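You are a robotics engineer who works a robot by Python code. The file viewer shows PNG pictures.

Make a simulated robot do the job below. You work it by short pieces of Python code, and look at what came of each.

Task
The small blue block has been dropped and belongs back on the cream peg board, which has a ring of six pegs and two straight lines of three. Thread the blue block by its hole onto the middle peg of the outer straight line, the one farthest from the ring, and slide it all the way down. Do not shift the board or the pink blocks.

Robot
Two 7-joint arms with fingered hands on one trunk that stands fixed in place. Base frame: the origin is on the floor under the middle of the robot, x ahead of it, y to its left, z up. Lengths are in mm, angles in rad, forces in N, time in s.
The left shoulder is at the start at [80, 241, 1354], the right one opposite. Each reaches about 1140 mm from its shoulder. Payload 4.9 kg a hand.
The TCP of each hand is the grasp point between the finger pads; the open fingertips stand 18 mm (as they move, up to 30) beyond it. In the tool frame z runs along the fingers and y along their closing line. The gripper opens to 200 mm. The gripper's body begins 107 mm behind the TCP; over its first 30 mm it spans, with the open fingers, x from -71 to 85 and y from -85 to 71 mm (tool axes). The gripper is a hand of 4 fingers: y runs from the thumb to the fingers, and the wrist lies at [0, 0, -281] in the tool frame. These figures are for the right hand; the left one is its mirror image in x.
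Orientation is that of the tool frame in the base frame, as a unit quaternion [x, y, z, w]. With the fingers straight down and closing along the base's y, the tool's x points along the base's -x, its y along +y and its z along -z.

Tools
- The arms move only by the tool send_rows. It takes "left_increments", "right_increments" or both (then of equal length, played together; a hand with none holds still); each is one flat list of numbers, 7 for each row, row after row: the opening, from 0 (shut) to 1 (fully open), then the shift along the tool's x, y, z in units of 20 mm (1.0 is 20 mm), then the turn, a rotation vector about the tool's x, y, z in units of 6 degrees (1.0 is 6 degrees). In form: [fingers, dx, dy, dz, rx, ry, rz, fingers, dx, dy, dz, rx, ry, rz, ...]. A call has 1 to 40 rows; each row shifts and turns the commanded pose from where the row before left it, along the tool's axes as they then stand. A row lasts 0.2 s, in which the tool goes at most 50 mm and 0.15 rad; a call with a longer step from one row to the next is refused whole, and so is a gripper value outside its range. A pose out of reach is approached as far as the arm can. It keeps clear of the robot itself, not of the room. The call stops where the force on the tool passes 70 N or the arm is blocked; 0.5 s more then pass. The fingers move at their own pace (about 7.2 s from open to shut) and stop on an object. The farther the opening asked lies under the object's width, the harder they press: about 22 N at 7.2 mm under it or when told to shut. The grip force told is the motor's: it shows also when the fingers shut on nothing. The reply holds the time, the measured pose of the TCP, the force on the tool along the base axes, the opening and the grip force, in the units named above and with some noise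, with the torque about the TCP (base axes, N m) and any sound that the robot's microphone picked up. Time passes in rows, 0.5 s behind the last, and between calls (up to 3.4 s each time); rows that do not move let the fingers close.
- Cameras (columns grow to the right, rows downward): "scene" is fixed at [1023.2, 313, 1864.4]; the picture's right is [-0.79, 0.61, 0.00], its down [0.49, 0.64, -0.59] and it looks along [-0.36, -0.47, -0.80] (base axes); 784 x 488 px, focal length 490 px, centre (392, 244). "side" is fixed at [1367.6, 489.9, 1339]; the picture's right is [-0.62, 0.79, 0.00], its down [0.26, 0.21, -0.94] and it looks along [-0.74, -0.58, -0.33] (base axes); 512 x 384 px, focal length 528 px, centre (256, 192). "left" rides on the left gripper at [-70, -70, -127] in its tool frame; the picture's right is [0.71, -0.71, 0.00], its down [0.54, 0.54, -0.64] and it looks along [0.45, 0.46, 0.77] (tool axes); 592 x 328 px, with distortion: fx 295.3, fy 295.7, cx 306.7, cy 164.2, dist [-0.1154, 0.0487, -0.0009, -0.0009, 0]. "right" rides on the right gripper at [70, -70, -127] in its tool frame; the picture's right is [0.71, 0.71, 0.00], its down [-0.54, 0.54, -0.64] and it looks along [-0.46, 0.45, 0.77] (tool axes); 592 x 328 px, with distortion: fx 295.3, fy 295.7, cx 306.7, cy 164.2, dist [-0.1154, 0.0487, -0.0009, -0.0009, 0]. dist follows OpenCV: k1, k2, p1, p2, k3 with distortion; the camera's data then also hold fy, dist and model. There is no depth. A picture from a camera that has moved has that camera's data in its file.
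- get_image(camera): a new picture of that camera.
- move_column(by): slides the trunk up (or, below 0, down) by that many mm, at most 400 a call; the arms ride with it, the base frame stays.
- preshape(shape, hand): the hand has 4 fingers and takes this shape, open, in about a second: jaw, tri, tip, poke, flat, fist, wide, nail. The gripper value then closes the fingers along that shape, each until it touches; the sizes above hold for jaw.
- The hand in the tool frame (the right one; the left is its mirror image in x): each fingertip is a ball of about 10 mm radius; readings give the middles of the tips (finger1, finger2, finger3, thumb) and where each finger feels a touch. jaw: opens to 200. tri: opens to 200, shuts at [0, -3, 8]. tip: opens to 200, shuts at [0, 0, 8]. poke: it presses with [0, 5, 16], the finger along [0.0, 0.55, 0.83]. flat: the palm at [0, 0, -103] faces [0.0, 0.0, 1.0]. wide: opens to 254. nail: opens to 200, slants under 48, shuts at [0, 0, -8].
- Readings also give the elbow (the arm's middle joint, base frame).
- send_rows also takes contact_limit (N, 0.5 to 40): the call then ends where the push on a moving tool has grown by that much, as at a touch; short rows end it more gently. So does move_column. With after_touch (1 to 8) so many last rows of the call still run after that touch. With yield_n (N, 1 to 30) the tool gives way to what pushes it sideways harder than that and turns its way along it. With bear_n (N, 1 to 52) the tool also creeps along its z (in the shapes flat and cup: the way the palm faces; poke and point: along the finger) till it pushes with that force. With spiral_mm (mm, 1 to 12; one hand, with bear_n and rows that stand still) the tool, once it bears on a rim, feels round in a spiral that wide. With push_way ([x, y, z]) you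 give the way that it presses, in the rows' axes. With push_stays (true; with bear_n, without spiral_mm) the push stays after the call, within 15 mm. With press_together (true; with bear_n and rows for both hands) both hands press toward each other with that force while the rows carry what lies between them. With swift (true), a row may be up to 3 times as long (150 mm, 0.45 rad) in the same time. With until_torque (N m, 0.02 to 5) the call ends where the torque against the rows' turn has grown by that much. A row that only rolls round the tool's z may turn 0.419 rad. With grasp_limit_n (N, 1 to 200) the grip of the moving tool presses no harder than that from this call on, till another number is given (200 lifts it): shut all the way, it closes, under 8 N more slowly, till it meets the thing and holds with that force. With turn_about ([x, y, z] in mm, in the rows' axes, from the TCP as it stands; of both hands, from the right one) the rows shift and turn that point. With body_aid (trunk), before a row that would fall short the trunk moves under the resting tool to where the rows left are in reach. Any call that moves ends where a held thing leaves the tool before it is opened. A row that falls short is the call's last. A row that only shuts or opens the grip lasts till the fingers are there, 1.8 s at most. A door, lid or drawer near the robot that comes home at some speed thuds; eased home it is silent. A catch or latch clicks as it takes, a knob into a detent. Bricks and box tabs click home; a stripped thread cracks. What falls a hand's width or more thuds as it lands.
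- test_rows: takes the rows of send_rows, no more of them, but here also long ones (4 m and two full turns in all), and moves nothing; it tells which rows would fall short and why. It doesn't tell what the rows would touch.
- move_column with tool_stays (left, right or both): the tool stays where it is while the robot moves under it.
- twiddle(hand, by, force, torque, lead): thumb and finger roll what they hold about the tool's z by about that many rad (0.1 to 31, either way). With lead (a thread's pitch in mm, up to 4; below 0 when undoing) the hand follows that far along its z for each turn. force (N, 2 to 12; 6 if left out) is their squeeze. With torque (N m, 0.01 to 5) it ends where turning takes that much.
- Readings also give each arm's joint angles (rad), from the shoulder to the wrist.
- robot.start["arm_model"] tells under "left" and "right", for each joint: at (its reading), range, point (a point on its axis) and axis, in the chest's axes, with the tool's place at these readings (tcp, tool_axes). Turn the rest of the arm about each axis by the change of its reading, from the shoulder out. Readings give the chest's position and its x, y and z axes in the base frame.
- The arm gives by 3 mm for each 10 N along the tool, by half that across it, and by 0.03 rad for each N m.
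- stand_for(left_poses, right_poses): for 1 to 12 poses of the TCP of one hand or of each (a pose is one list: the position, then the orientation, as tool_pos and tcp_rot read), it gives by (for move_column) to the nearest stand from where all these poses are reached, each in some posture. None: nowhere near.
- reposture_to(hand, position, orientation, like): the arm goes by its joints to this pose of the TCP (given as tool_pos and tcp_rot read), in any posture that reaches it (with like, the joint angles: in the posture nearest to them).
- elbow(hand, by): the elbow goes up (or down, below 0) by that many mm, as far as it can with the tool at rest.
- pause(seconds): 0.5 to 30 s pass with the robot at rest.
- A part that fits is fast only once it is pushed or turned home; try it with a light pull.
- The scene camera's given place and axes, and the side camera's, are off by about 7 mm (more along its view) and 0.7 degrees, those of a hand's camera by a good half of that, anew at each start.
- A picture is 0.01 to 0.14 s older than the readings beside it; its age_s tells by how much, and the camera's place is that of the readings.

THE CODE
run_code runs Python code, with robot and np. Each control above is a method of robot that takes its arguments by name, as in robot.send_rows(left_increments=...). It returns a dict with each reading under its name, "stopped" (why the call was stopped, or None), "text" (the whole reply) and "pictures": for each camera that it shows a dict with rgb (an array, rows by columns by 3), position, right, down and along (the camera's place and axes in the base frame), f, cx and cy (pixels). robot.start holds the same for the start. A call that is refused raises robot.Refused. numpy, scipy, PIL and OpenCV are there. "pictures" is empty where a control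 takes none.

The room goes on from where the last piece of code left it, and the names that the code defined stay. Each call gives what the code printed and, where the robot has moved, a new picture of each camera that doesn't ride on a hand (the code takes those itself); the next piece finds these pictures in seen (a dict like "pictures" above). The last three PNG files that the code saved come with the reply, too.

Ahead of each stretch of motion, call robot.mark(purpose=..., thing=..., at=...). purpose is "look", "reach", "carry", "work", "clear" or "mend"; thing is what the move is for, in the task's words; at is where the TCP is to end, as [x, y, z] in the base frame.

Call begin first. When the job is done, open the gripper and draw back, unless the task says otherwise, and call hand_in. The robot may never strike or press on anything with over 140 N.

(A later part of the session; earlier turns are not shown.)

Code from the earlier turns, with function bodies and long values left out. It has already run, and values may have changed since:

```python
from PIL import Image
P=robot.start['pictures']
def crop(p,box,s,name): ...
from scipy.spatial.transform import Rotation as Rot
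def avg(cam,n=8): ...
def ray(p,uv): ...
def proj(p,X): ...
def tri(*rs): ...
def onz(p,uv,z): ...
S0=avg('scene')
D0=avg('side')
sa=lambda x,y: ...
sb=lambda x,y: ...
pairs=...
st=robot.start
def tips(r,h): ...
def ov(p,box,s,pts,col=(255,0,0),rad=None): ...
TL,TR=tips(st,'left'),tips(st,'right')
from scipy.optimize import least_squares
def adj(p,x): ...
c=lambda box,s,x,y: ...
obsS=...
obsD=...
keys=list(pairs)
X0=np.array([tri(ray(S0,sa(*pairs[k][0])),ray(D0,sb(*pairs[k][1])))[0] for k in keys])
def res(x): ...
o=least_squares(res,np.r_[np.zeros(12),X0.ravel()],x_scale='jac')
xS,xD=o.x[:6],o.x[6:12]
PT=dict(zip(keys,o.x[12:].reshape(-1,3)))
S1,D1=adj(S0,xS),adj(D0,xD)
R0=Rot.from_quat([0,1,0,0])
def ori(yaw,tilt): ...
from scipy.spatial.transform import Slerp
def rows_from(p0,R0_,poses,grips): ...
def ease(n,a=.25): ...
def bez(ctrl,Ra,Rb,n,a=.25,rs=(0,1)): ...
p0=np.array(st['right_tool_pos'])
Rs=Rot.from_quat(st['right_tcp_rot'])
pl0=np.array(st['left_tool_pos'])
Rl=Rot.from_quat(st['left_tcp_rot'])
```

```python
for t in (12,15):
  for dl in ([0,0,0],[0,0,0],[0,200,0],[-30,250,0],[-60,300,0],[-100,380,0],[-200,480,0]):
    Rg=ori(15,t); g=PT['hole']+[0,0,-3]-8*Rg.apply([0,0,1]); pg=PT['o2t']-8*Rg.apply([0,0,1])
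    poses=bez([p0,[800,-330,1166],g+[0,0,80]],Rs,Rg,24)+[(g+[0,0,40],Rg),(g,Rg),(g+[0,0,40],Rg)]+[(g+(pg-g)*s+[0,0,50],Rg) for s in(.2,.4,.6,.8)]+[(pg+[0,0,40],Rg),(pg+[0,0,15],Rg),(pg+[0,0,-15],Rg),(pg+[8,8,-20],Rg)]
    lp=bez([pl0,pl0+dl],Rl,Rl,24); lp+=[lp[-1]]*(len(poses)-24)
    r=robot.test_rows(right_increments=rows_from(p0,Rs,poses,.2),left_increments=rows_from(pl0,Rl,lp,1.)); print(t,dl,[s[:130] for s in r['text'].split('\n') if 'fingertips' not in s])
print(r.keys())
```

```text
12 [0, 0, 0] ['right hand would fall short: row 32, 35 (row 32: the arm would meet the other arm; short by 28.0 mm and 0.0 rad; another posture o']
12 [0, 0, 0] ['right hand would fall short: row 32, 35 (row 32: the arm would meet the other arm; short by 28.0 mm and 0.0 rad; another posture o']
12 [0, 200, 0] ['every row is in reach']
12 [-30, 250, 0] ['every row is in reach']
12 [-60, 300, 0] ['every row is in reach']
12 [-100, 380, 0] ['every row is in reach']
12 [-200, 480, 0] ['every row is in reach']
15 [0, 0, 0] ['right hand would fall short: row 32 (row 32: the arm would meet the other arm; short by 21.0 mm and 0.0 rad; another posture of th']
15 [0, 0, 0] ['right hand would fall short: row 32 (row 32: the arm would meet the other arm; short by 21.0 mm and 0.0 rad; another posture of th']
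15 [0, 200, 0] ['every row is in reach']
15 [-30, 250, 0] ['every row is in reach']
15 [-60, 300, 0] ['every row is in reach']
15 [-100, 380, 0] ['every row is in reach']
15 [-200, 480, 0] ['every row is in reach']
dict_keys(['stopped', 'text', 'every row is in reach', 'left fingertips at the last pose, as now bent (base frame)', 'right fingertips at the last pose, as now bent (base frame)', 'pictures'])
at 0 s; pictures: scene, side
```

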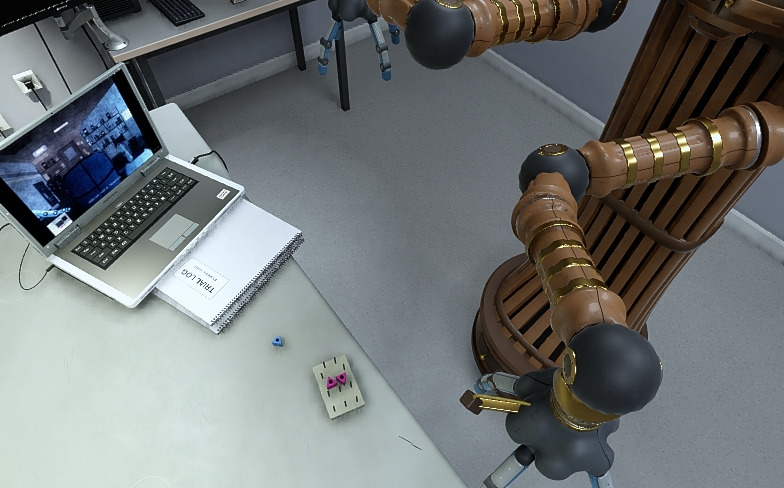

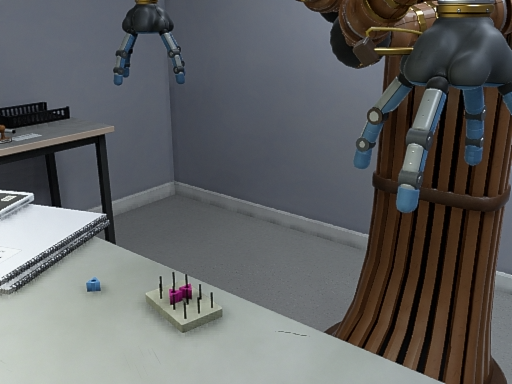

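```python
RA=avg('right',4); RA['st']=st
Rg=ori(15,13); g=PT['hole']+[0,0,-3]-8*Rg.apply([0,0,1])
robot.mark(purpose='reach',thing='blue block',at=[float(v) for v in g])
r=robot.preshape(shape='tip',hand='right'); print(r['text'])
RB=avg('right',4)
Image.fromarray(RB['rgb']).resize((1184,656),Image.BICUBIC).save('c.png')
for t in (10,13,16):
    print(t,g+ori(15,t).apply(np.array(r['right_fingertips'])))
```

```text
time: 0.9
left_tool_pos: [749.9, 291.5, 1148.7]
left_tcp_rot: [0.0, 1.0, 0.001, 0.0]
left_wrist_force: [-0.1, 0.0, 0.1]
left_wrist_torque: [0.0, 0.04, 0.02]
left_grip_width: 200.1
left_grasp_force: 0.2
left_shape: jaw
left_fingertips: [[-110.4, 0.3, 8.2], [0.3, 110.4, 8.7], [110.2, 0.5, 7.1], [0.4, -110.0, 7.3]]
left_joint angles: [-0.602, 1.382, 1.176, 1.557, 1.782, 1.953, -2.447]
left_elbow: [466.7, 22.8, 1284.9]
right_tool_pos: [417.5, -622.2, 1166.1]
right_tcp_rot: [0.0, 1.0, 0.001, -0.001]
right_wrist_force: [-0.1, 0.1, 0.0]
right_wrist_torque: [0.01, -0.03, 0.02]
right_grip_width: 199.9
right_grasp_force: 0.1
right_shape: tip
right_fingertips: [[144.6, -0.5, -12.2], [-0.6, 109.6, 8.2], [-143.6, 0.4, -12.2], [-0.4, -109.8, 8.2]]
right_joint angles: [-0.14, 1.761, 1.473, 2.066, 1.36, 1.566, -0.365]
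right_elbow: [517.8, -219.4, 1441.0]
trunk travel left (down, up): [-372.0, 468.0]
chest position: [8.2, -1.8, 1354.3]
chest axes: [[1.0, 0.0, -0.0052], [0.0, 1.0, 0.0013], [0.0052, -0.0013, 1.0]]
10 [[ 797.69 -226.54  908.81]
 [ 910.74  -82.26  913.94]
 [1071.61 -152.21  958.86]
 [ 967.33 -294.24  913.9 ]]
13 [[ 798.54 -226.31  901.27]
 [ 911.14  -82.16  914.05]
 [1069.55 -152.76  966.1 ]
 [ 967.73 -294.13  914.01]]
16 [[ 799.77 -225.98  893.78]
 [ 911.53  -82.05  914.19]
 [1067.14 -153.41  973.22]
 [ 968.13 -294.03  914.14]]
at 1 s; pictures: scene, side, c.png
```

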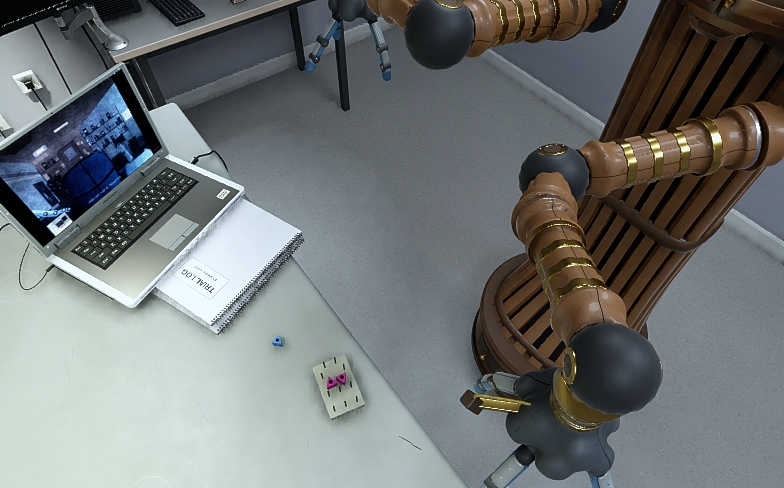

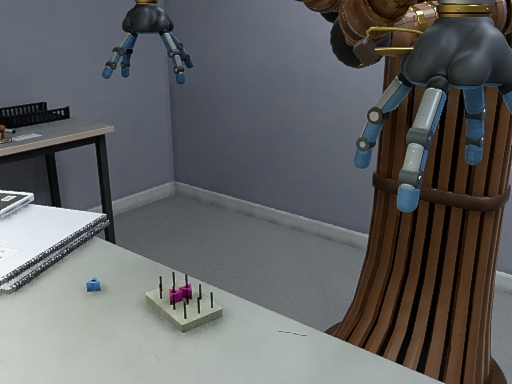

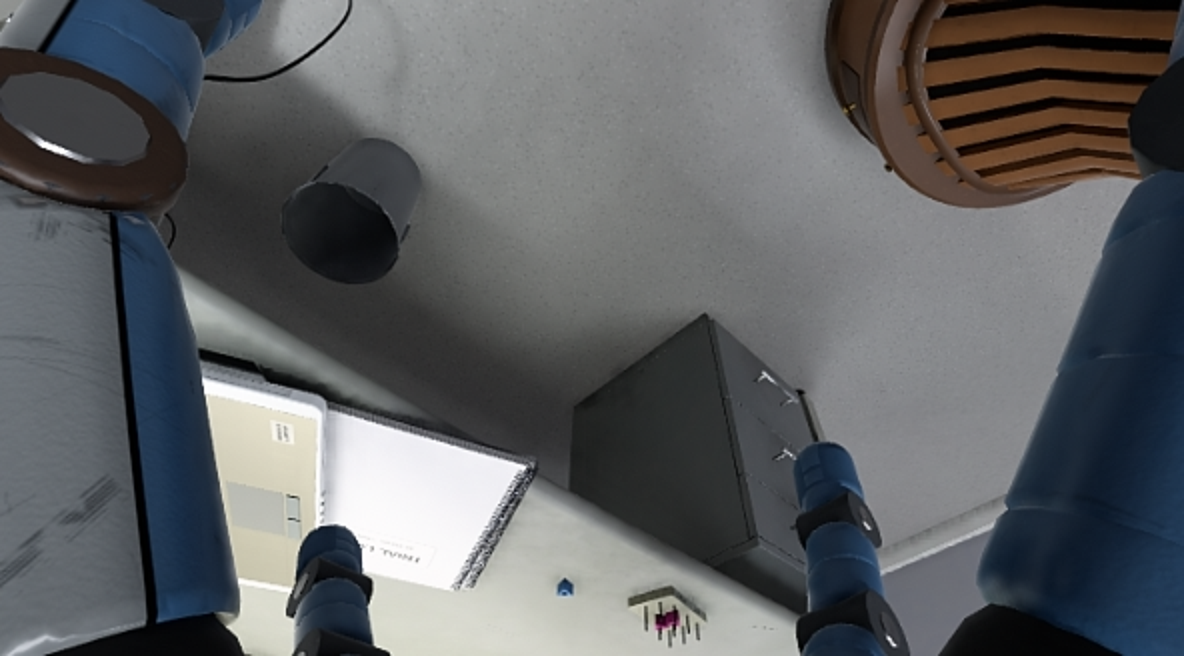

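```python
# table edge from the scene picture
G=S0['f32'].mean(2); E=[]
for v in range(270,480,20):
    u0=int(293+(v-258)*(466-293)/(486-258)); seg=G[v,u0-10:u0+11]; k=np.argmin(np.diff(seg)); E.append(onz(S1,(u0-10+k+.5,v),902))
print(np.array(E))
dl=[-50,280,0]
for dz in (0,100,150):
  for t in (3,5,6,7,8,9):
    Rg=ori(15,t); g=PT['hole']+[0,0,-3+dz]-8*Rg.apply([0,0,1]); pg=PT['o2t']+[0,0,dz]-8*Rg.apply([0,0,1])
    poses=bez([p0,[800,-330,1166],g+[0,0,80]],Rs,Rg,24)+[(g+[0,0,40],Rg),(g,Rg),(g+[0,0,40],Rg)]+[(g+(pg-g)*s+[0,0,50],Rg) for s in(.2,.4,.6,.8)]+[(pg+[0,0,40],Rg),(pg+[0,0,15],Rg),(pg+[0,0,-15],Rg)]
    lp=bez([pl0,pl0+dl],Rl,Rl,24); lp+=[lp[-1]]*(len(poses)-24)
    r=robot.test_rows(right_increments=rows_from(p0,Rs,poses,.2),left_increments=rows_from(pl0,Rl,lp,1.)); print(dz,t,round(np.linalg.norm(g+Rg.apply([0,0,-281])-[81,-241,1354])),[s[:230] for s in r['text'].split('\n') if 'fingertips' not in s])
```

```text
[[ 805.61 -319.36  902.  ]
 [ 805.97 -251.7   902.  ]
 [ 806.32 -187.73  902.  ]
 [ 804.91 -125.89  902.  ]
 [ 805.27  -68.5   902.  ]
 [ 805.6   -14.    902.  ]
 [ 805.92   37.81  902.  ]
 [ 804.66   88.3   902.  ]
 [ 804.99  135.28  902.  ]
 [ 805.3   180.1   902.  ]
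 [ 805.6   222.92  902.  ]]
0 3 858 ['every row is in reach']
0 5 849 ['every row is in reach']
0 6 844 ['every row is in reach']
0 7 839 ['every row is in reach']
0 8 834 ['every row is in reach']
0 9 830 ['every row is in reach']
100 3 846 ['every row is in reach']
100 5 836 ['every row is in reach']
100 6 832 ['every row is in reach']
100 7 827 ['every row is in reach']
100 8 822 ['every row is in reach']
100 9 817 ['every row is in reach']
150 3 845 ['every row is in reach']
150 5 835 ['every row is in reach']
150 6 830 ['every row is in reach']
150 7 825 ['every row is in reach']
150 8 820 ['every row is in reach']
150 9 815 ['every row is in reach']
at 1 s; pictures: scene, side
```

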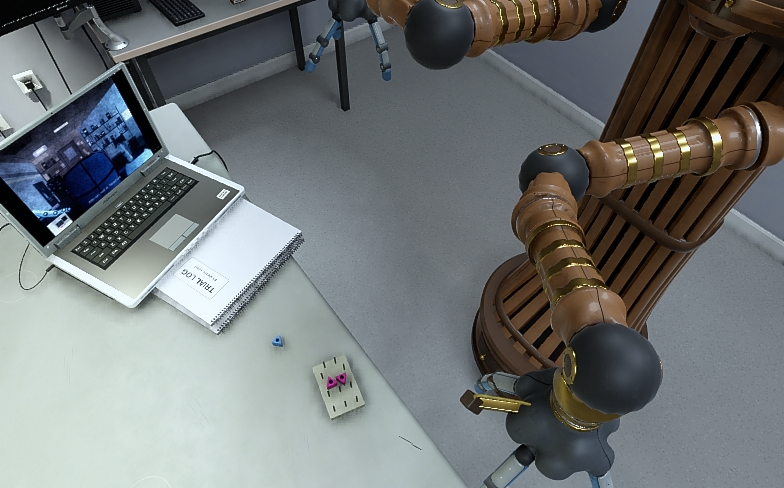

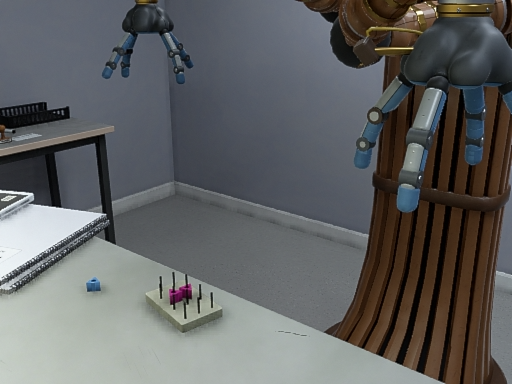

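```python
Rg=ori(15,7); g=PT['hole']+[-0.8,3,-3]-8*Rg.apply([0,0,1])
hov=g+[0,0,70]
poses=bez([p0,[700,-300,1166],g+[-30,-10,150],hov],Rs,Rg,28)
lp=bez([pl0,pl0+dl],Rl,Rl,28)
RR,LL=rows_from(p0,Rs,poses,.18),rows_from(pl0,Rl,lp,1.)
print(robot.test_rows(right_increments=RR,left_increments=LL)['text'])
robot.mark(purpose='reach',thing='blue block',at=[float(v) for v in g])
r=robot.send_rows(right_increments=RR,left_increments=LL); print(r['stopped'],r['text'])
cmd=[hov.copy(),Rg]; print(hov,Rg.as_quat())
H1=avg('right',6); H1['st']=r; SH1=avg('scene',4); DH1=avg('side',4)
Image.fromarray(H1['rgb']).resize((1184,656),Image.BICUBIC).save('c.png')
```

```text
every row is in reach
left fingertips at the last pose, as now bent (base frame): [[809.0, 572.0, 1141.0], [699.0, 682.0, 1141.0], [589.0, 573.0, 1141.0], [699.0, 462.0, 1141.0]]
right fingertips at the last pose, as now bent (base frame): [[796.0, -222.0, 987.0], [909.0, -79.0, 985.0], [1074.0, -148.0, 1023.0], [966.0, -290.0, 985.0]]
None time: 7.7
left_tool_pos: [698.9, 572.7, 1149.4]
left_tcp_rot: [0.001, 1.0, 0.0, 0.0]
left_wrist_force: [-0.1, 0.2, 0.3]
left_wrist_torque: [-0.04, -0.01, -0.01]
left_grip_width: 200.1
left_grasp_force: 0.0
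left_shape: jaw
left_fingertips: [[-110.4, 0.3, 8.2], [0.3, 110.4, 8.7], [110.2, 0.5, 7.1], [0.4, -110.0, 7.3]]
left_joint angles: [-0.192, 1.602, 1.417, 1.445, 1.562, 1.726, -2.829]
left_elbow: [528.9, 195.3, 1369.5]
right_tool_pos: [936.7, -183.9, 991.9]
right_tcp_rot: [-0.13, 0.99, 0.005, 0.058]
right_wrist_force: [0.0, -0.6, -0.4]
right_wrist_torque: [0.01, 0.02, 0.01]
right_grip_width: 36.6
right_grasp_force: 0.1
right_shape: tip
right_fingertips: [[145.9, 0.1, -13.1], [-0.4, 28.1, 8.2], [-145.9, -0.3, -12.9], [-0.1, -27.4, 8.3]]
right_joint angles: [-0.454, 1.503, 1.635, 0.824, 1.651, 1.374, 0.927]
right_elbow: [499.4, -81.6, 1314.2]
left joints allow a turn about the tool's z of: [0.175, -5.76]
right joints allow a turn about the tool's z of: [1.92, -4.014]
trunk travel left (down, up): [-372.0, 468.0]
chest position: [8.0, -0.2, 1349.7]
chest axes: [[1.0, 0.0, -0.0061], [0.0, 1.0, -0.0011], [0.0061, 0.0011, 1.0]]
[ 937.15 -185.44  992.05] [-0.13  0.99  0.01  0.06]
at 8 s; pictures: scene, side, c.png
```

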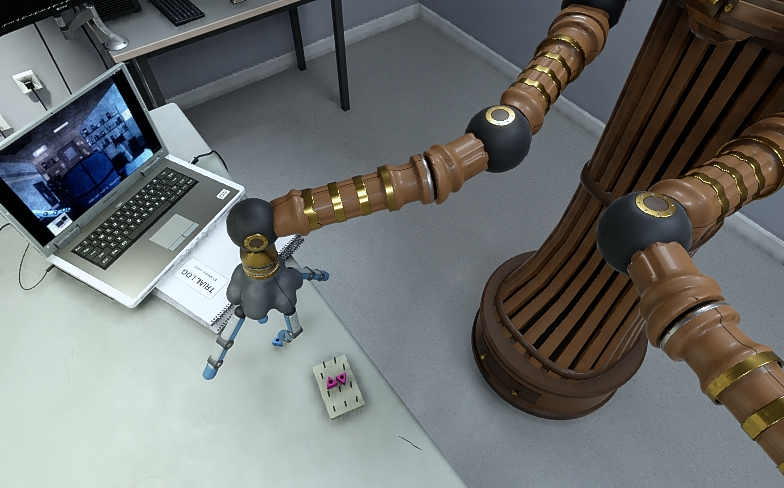

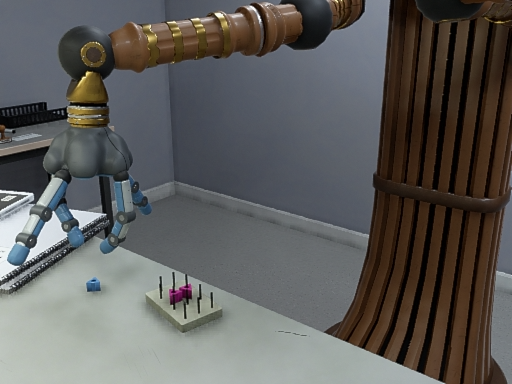

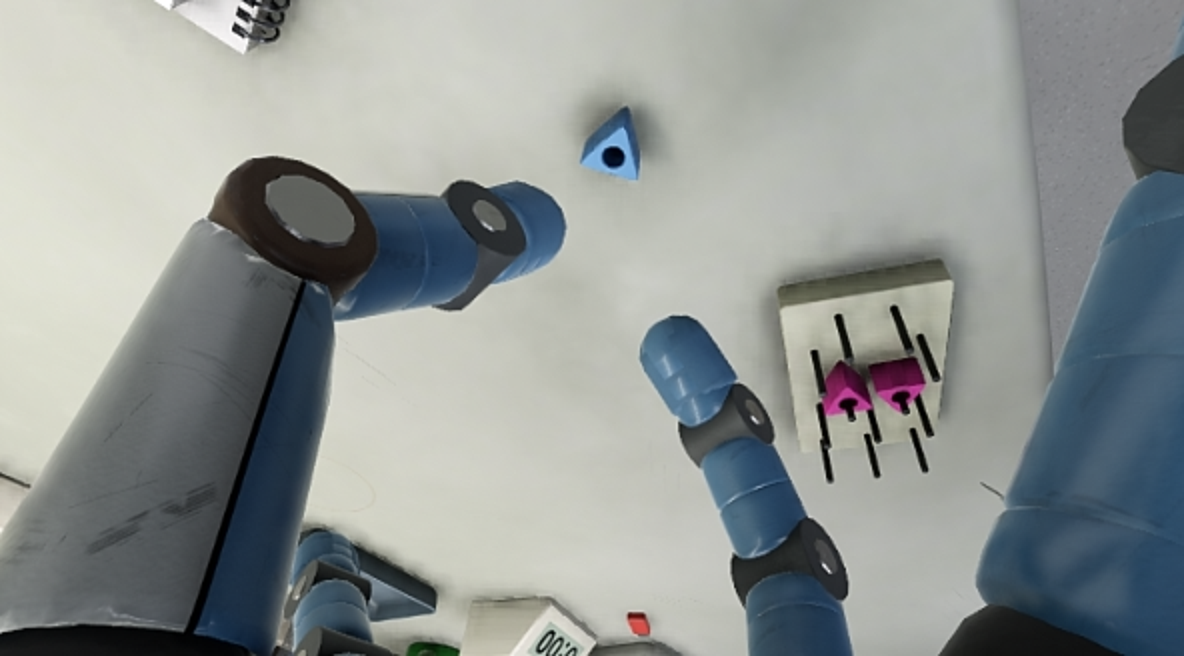

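```python
T1=tips(H1['st'],'right'); print(T1)
Image.fromarray(ov(H1,(215,40,395,215),6,T1[[1,3]],rad=10)).save('a.png')
Image.fromarray(ov(H1,(380,120,490,250),8,[PT[k] for k in keys[1:]])).save('b.png')
Image.fromarray(ov(D1,(0,160,170,300),7,T1,rad=10)).save('c.png')
print(onz(H1,(613/2-.5,157/2-.5),917))
Rm=Rot.from_quat(H1['st']['right_tcp_rot']); print(Rm.inv().apply(H1['position']-H1['st']['right_tool_pos']),Rs.inv().apply(RA['position']-p0))
for k in('right','down','along'): print(Rm.inv().apply(H1[k])*100,Rs.inv().apply(RA[k])*100)
print(robot.get_image(camera='right')['text'])
```

```text
[[ 795.2  -221.59  987.97]
 [ 930.77 -156.44  983.66]
 [1075.3  -147.06 1021.65]
 [ 944.8  -210.14  983.81]]
[ 942.39 -190.92  917.  ]
[  68.28  -69.79 -125.82] [  69.55  -67.45 -124.5 ]
[70.66 70.77  0.2 ] [70.68 70.74  0.24]
[-53.97  54.06 -64.53] [-54.06  54.24 -64.32]
[-45.77  45.49  76.39] [-45.62  45.33  76.58]
taken
at 8 s; pictures: a.png, b.png, c.png
```

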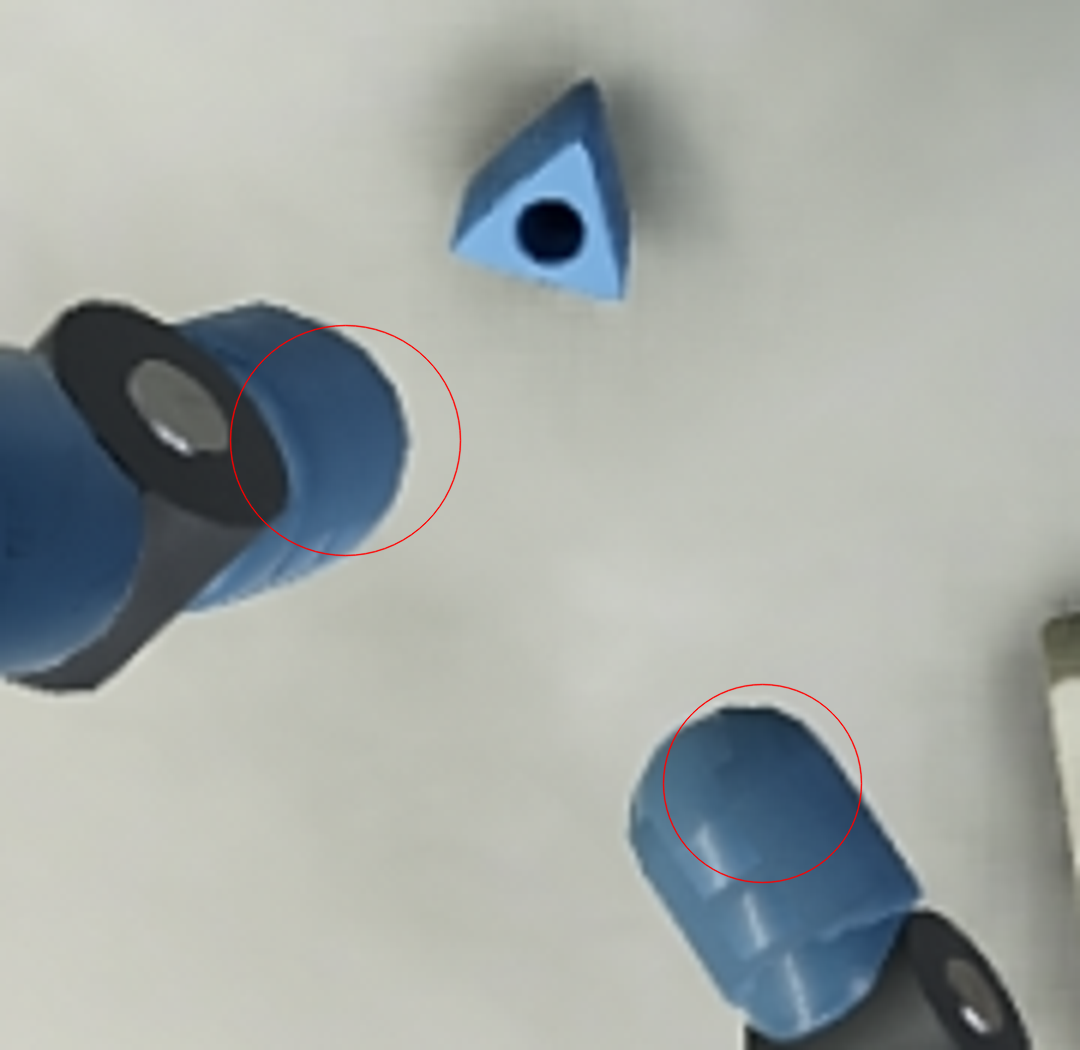

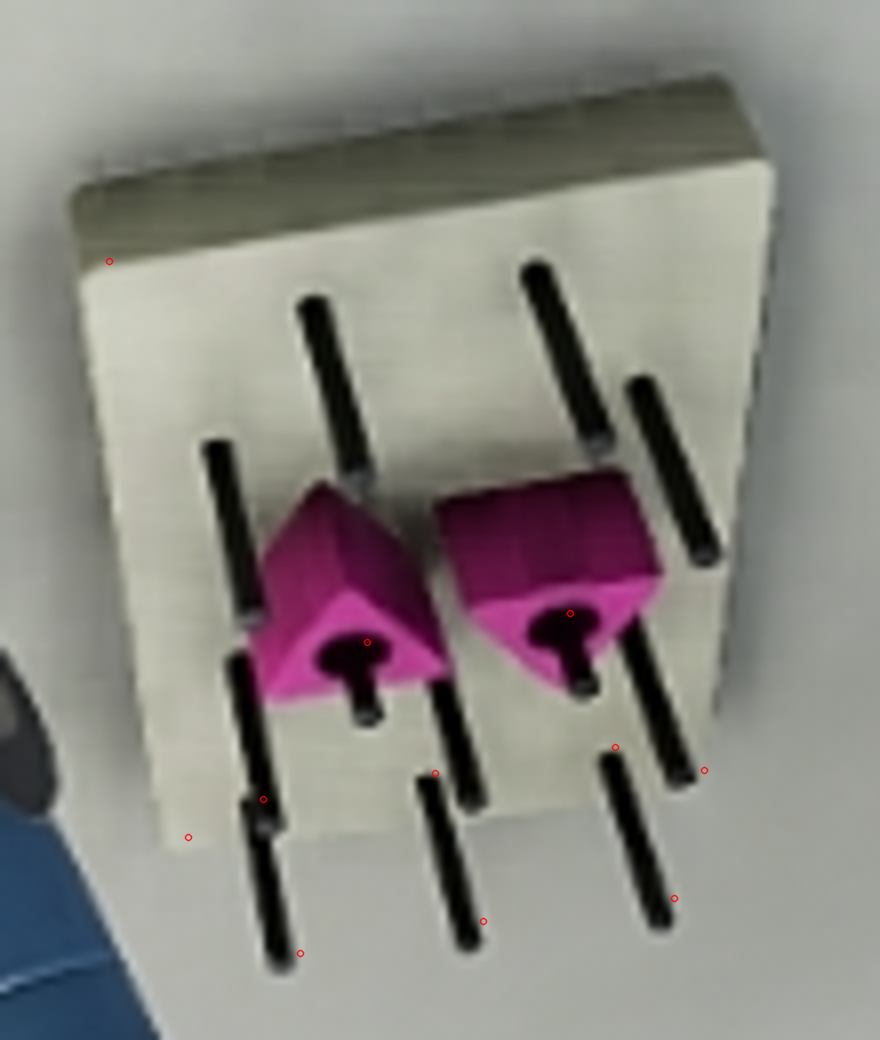

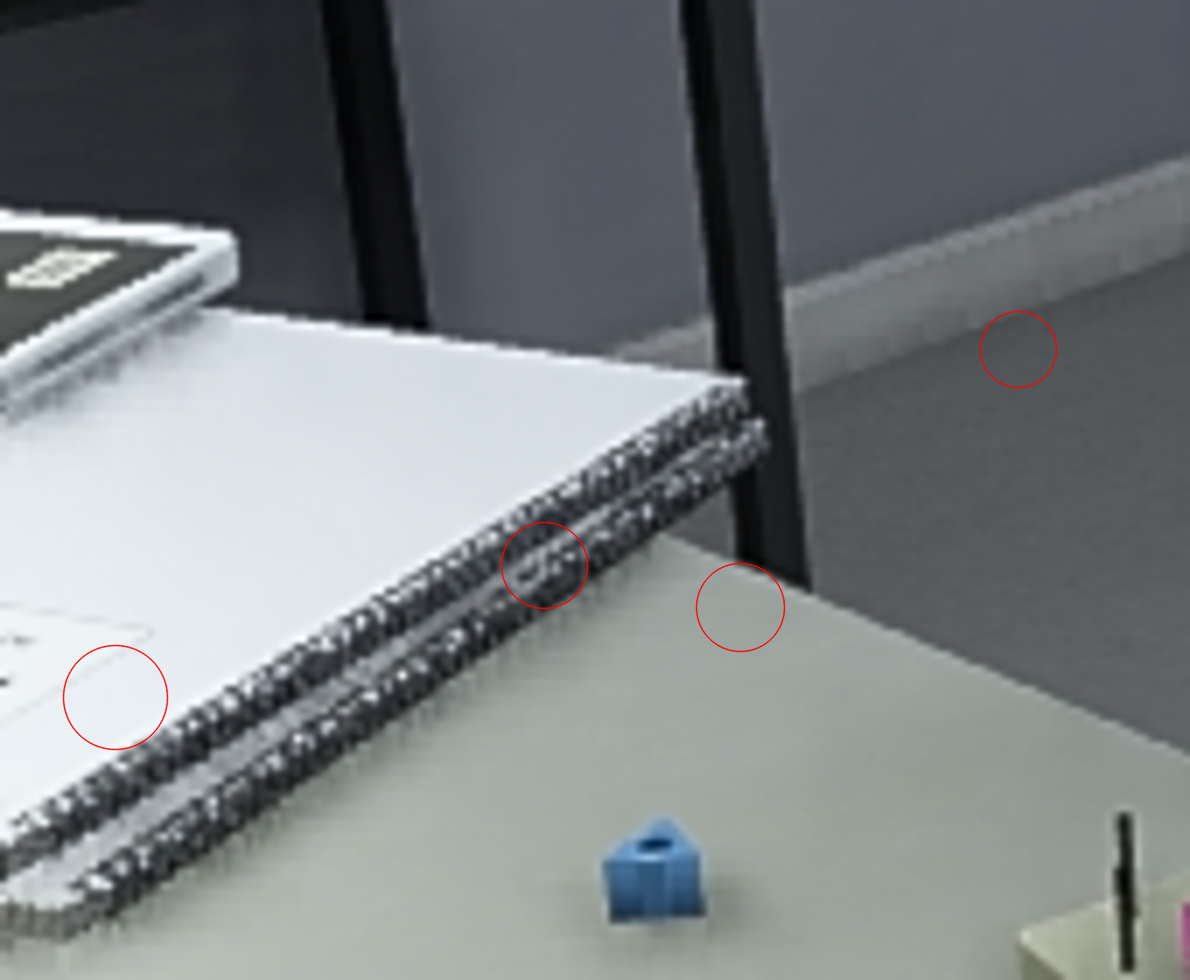

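```python
for i in range(3):
    q=robot.get_image(camera='right')['pictures']['right']; print(q['position'],q['along']*100)
r=robot.pause(seconds=0.5); print(r['right_tool_pos'],r['right_tcp_rot'],r['right_fingertips'],r['chest position'],r['chest axes'],r['right_joint angles'])
q=robot.get_image(camera='right')['pictures']['right']; print(q['position'],q['along']*100, H1['position'])
print(np.abs(q['rgb'].astype(float)-H1['f32']).mean())
AM=st['arm_model']['right']
def fk(r):
    R=np.eye(3);t=np.zeros(3)
    for a0,a,pt,ax in zip(AM['at'],r['right_joint angles'],AM['point'],AM['axis']):
        ax=np.array(ax)/np.linalg.norm(ax);Ri=Rot.from_rotvec(ax*(a-a0)).as_matrix();ti=np.array(pt)-Ri@pt
        t=R@ti+t;R=R@Ri
    C=np.array(r['chest axes']).T
    return np.array(r['chest position'])+C@(R@AM['tcp']+t),Rot.from_matrix(C@R@np.array(AM['tool_axes']).T).as_quat()*1000
print(fk(r),fk(st))
Image.fromarray(ov(adj(DH1,xD),(0,160,170,300),7,T1,rad=10)).save('c.png')
Image.fromarray(ov(adj(SH1,xS),(190,260,340,390),7,T1,rad=10)).save('b.png')
TA=tips(st,'right')
Image.fromarray(np.hstack([ov(RA,(160,205,230,275),7,TA,rad=10),ov(RA,(380,205,450,275),7,TA,rad=10),ov(RA,(265,258,365,328),7,[PT[k] for k in keys])])).save('a.png')
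```

```text
[ 874.9 -272.  1109.3] [ 40.85  57.61 -70.79]
[ 874.9 -272.  1109.3] [ 40.85  57.61 -70.79]
[ 874.9 -272.  1109.3] [ 40.85  57.61 -70.79]
[936.8, -184.0, 991.5] [-0.129, 0.99, 0.005, 0.058] [[145.9, 0.1, -13.1], [-0.4, 28.1, 8.2], [-145.9, -0.3, -12.9], [-0.1, -27.4, 8.3]] [8.2, -0.1, 1349.7] [[1.0, 0.0, -0.0063], [0.0, 1.0, -0.0012], [0.0063, 0.0012, 1.0]] [-0.454, 1.501, 1.635, 0.822, 1.649, 1.374, 0.929]
[ 875.1 -272.  1109. ] [ 40.8   57.55 -70.87] [ 874.9 -272.  1109.3]
1.5837170058778292
(array([ 931.55, -184.31,  997.63]), array([-129.92,  989.64,    4.63,   60.96])) (array([ 412.82, -621.13, 1168.78]), array([  -0.42, 1000.  ,   -0.37,    1.86]))
at 8 s; pictures: scene, side, c.png, b.png, a.png
```

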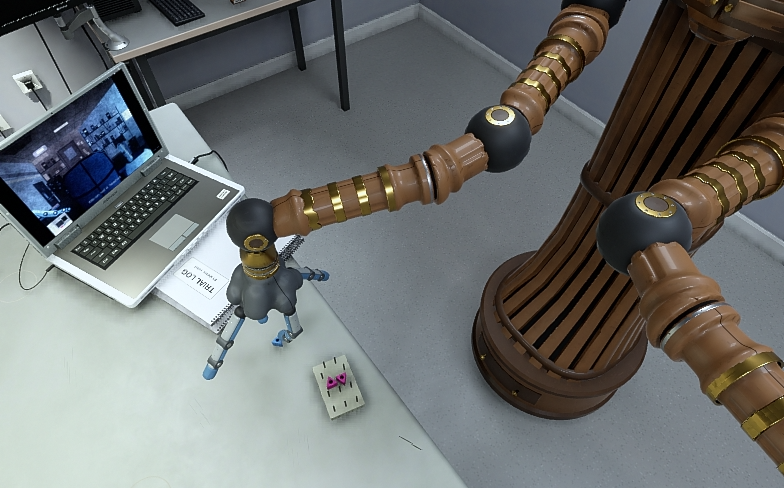

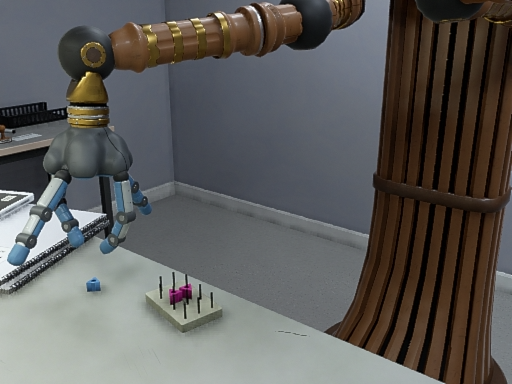

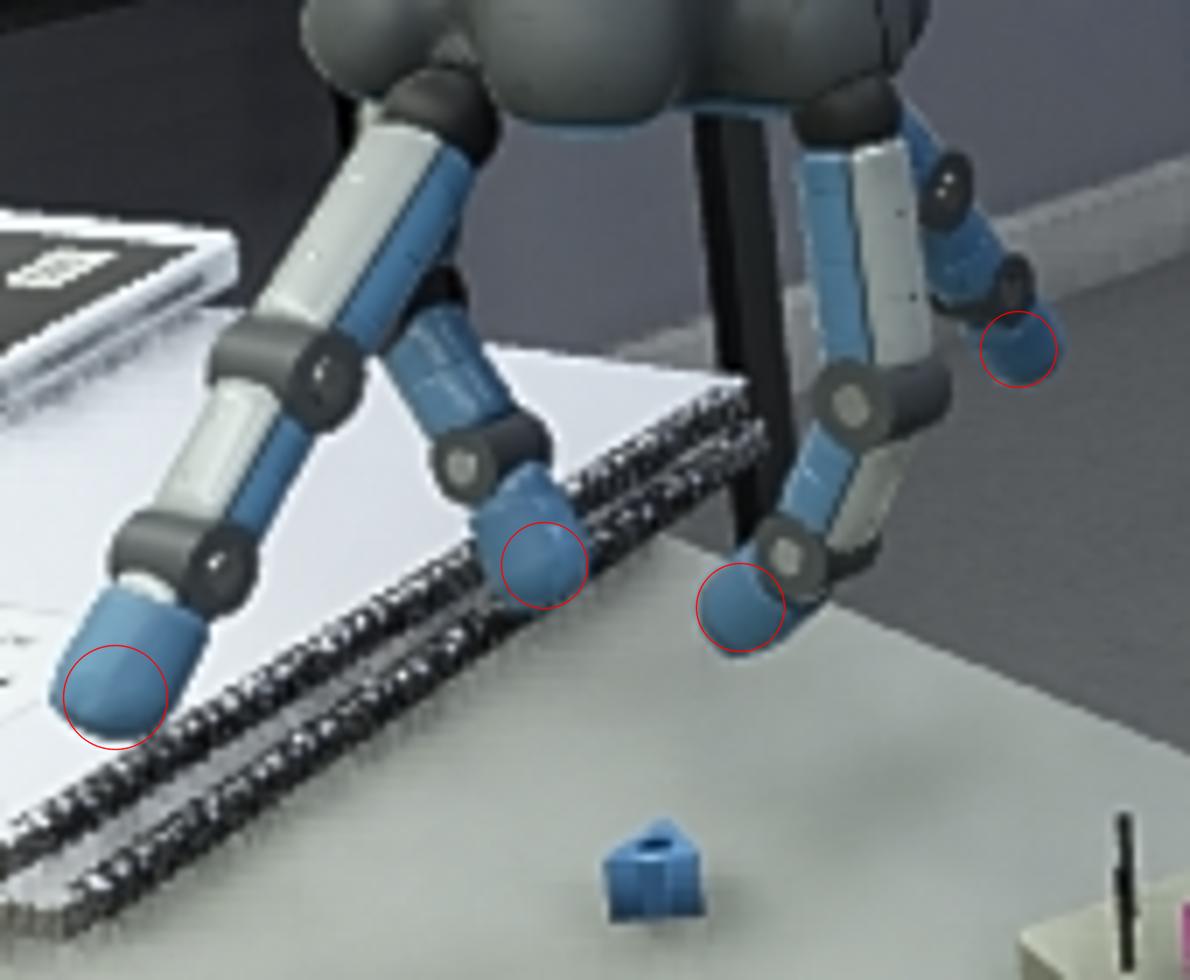

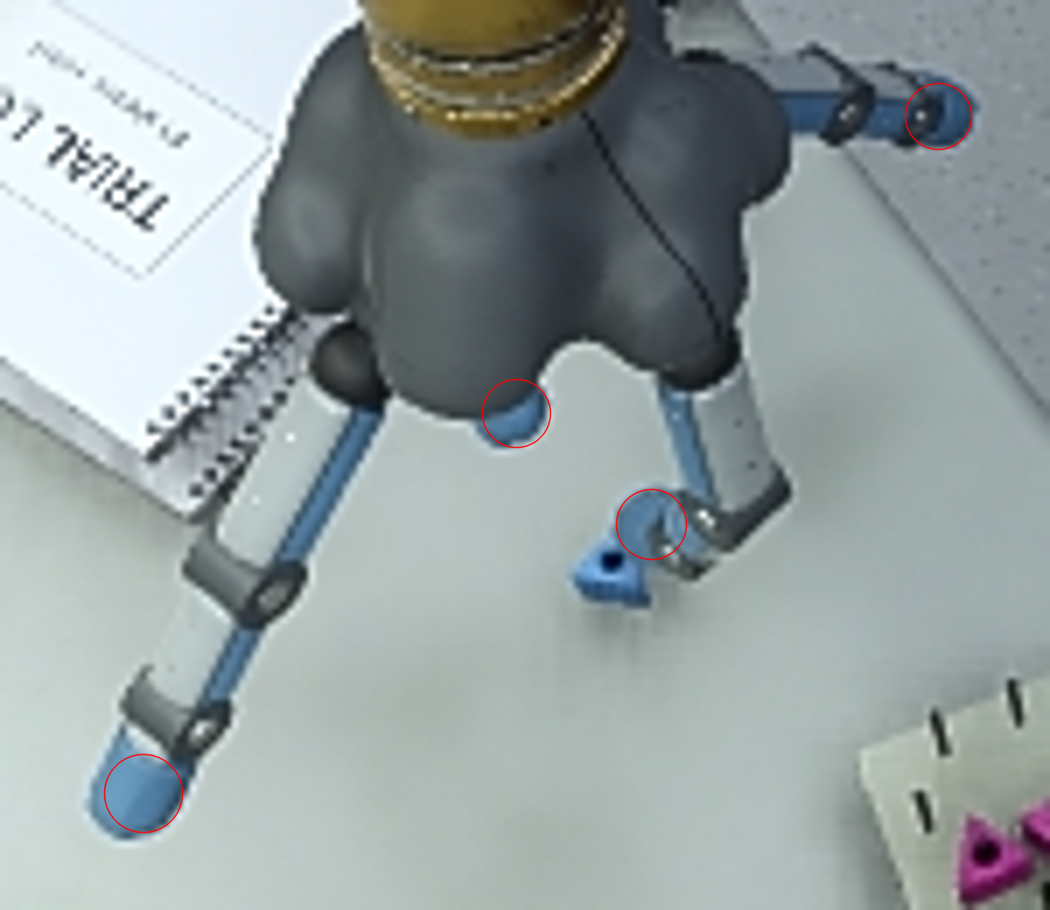

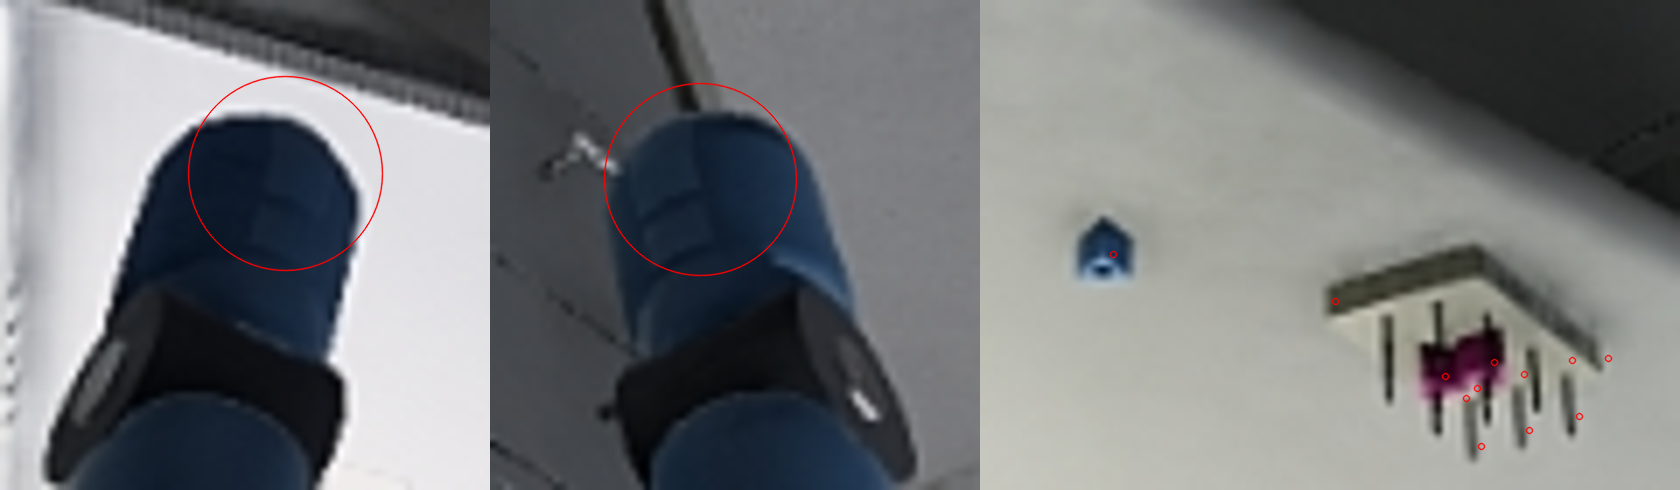

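```python
H1['st2']=r
def tile(p,cs,h,s):
    return np.hstack([ov(p,(u-h,v-h,u+h,v+h),s,None) for u,v in cs])
Image.fromarray(np.vstack([tile(RA,[(40,60),(552,60)],45,6),tile(H1,[(155,105),(570,60)],45,6)])).save('a.png')
Image.fromarray(np.vstack([tile(RA,[(174,260),(161,313),(433,260),(446,313)],15,10),tile(H1,[(244,107),(377,206),(412,277),(150,295)],15,10)])).save('b.png')
```

```text
at 8 s; pictures: a.png, b.png
```

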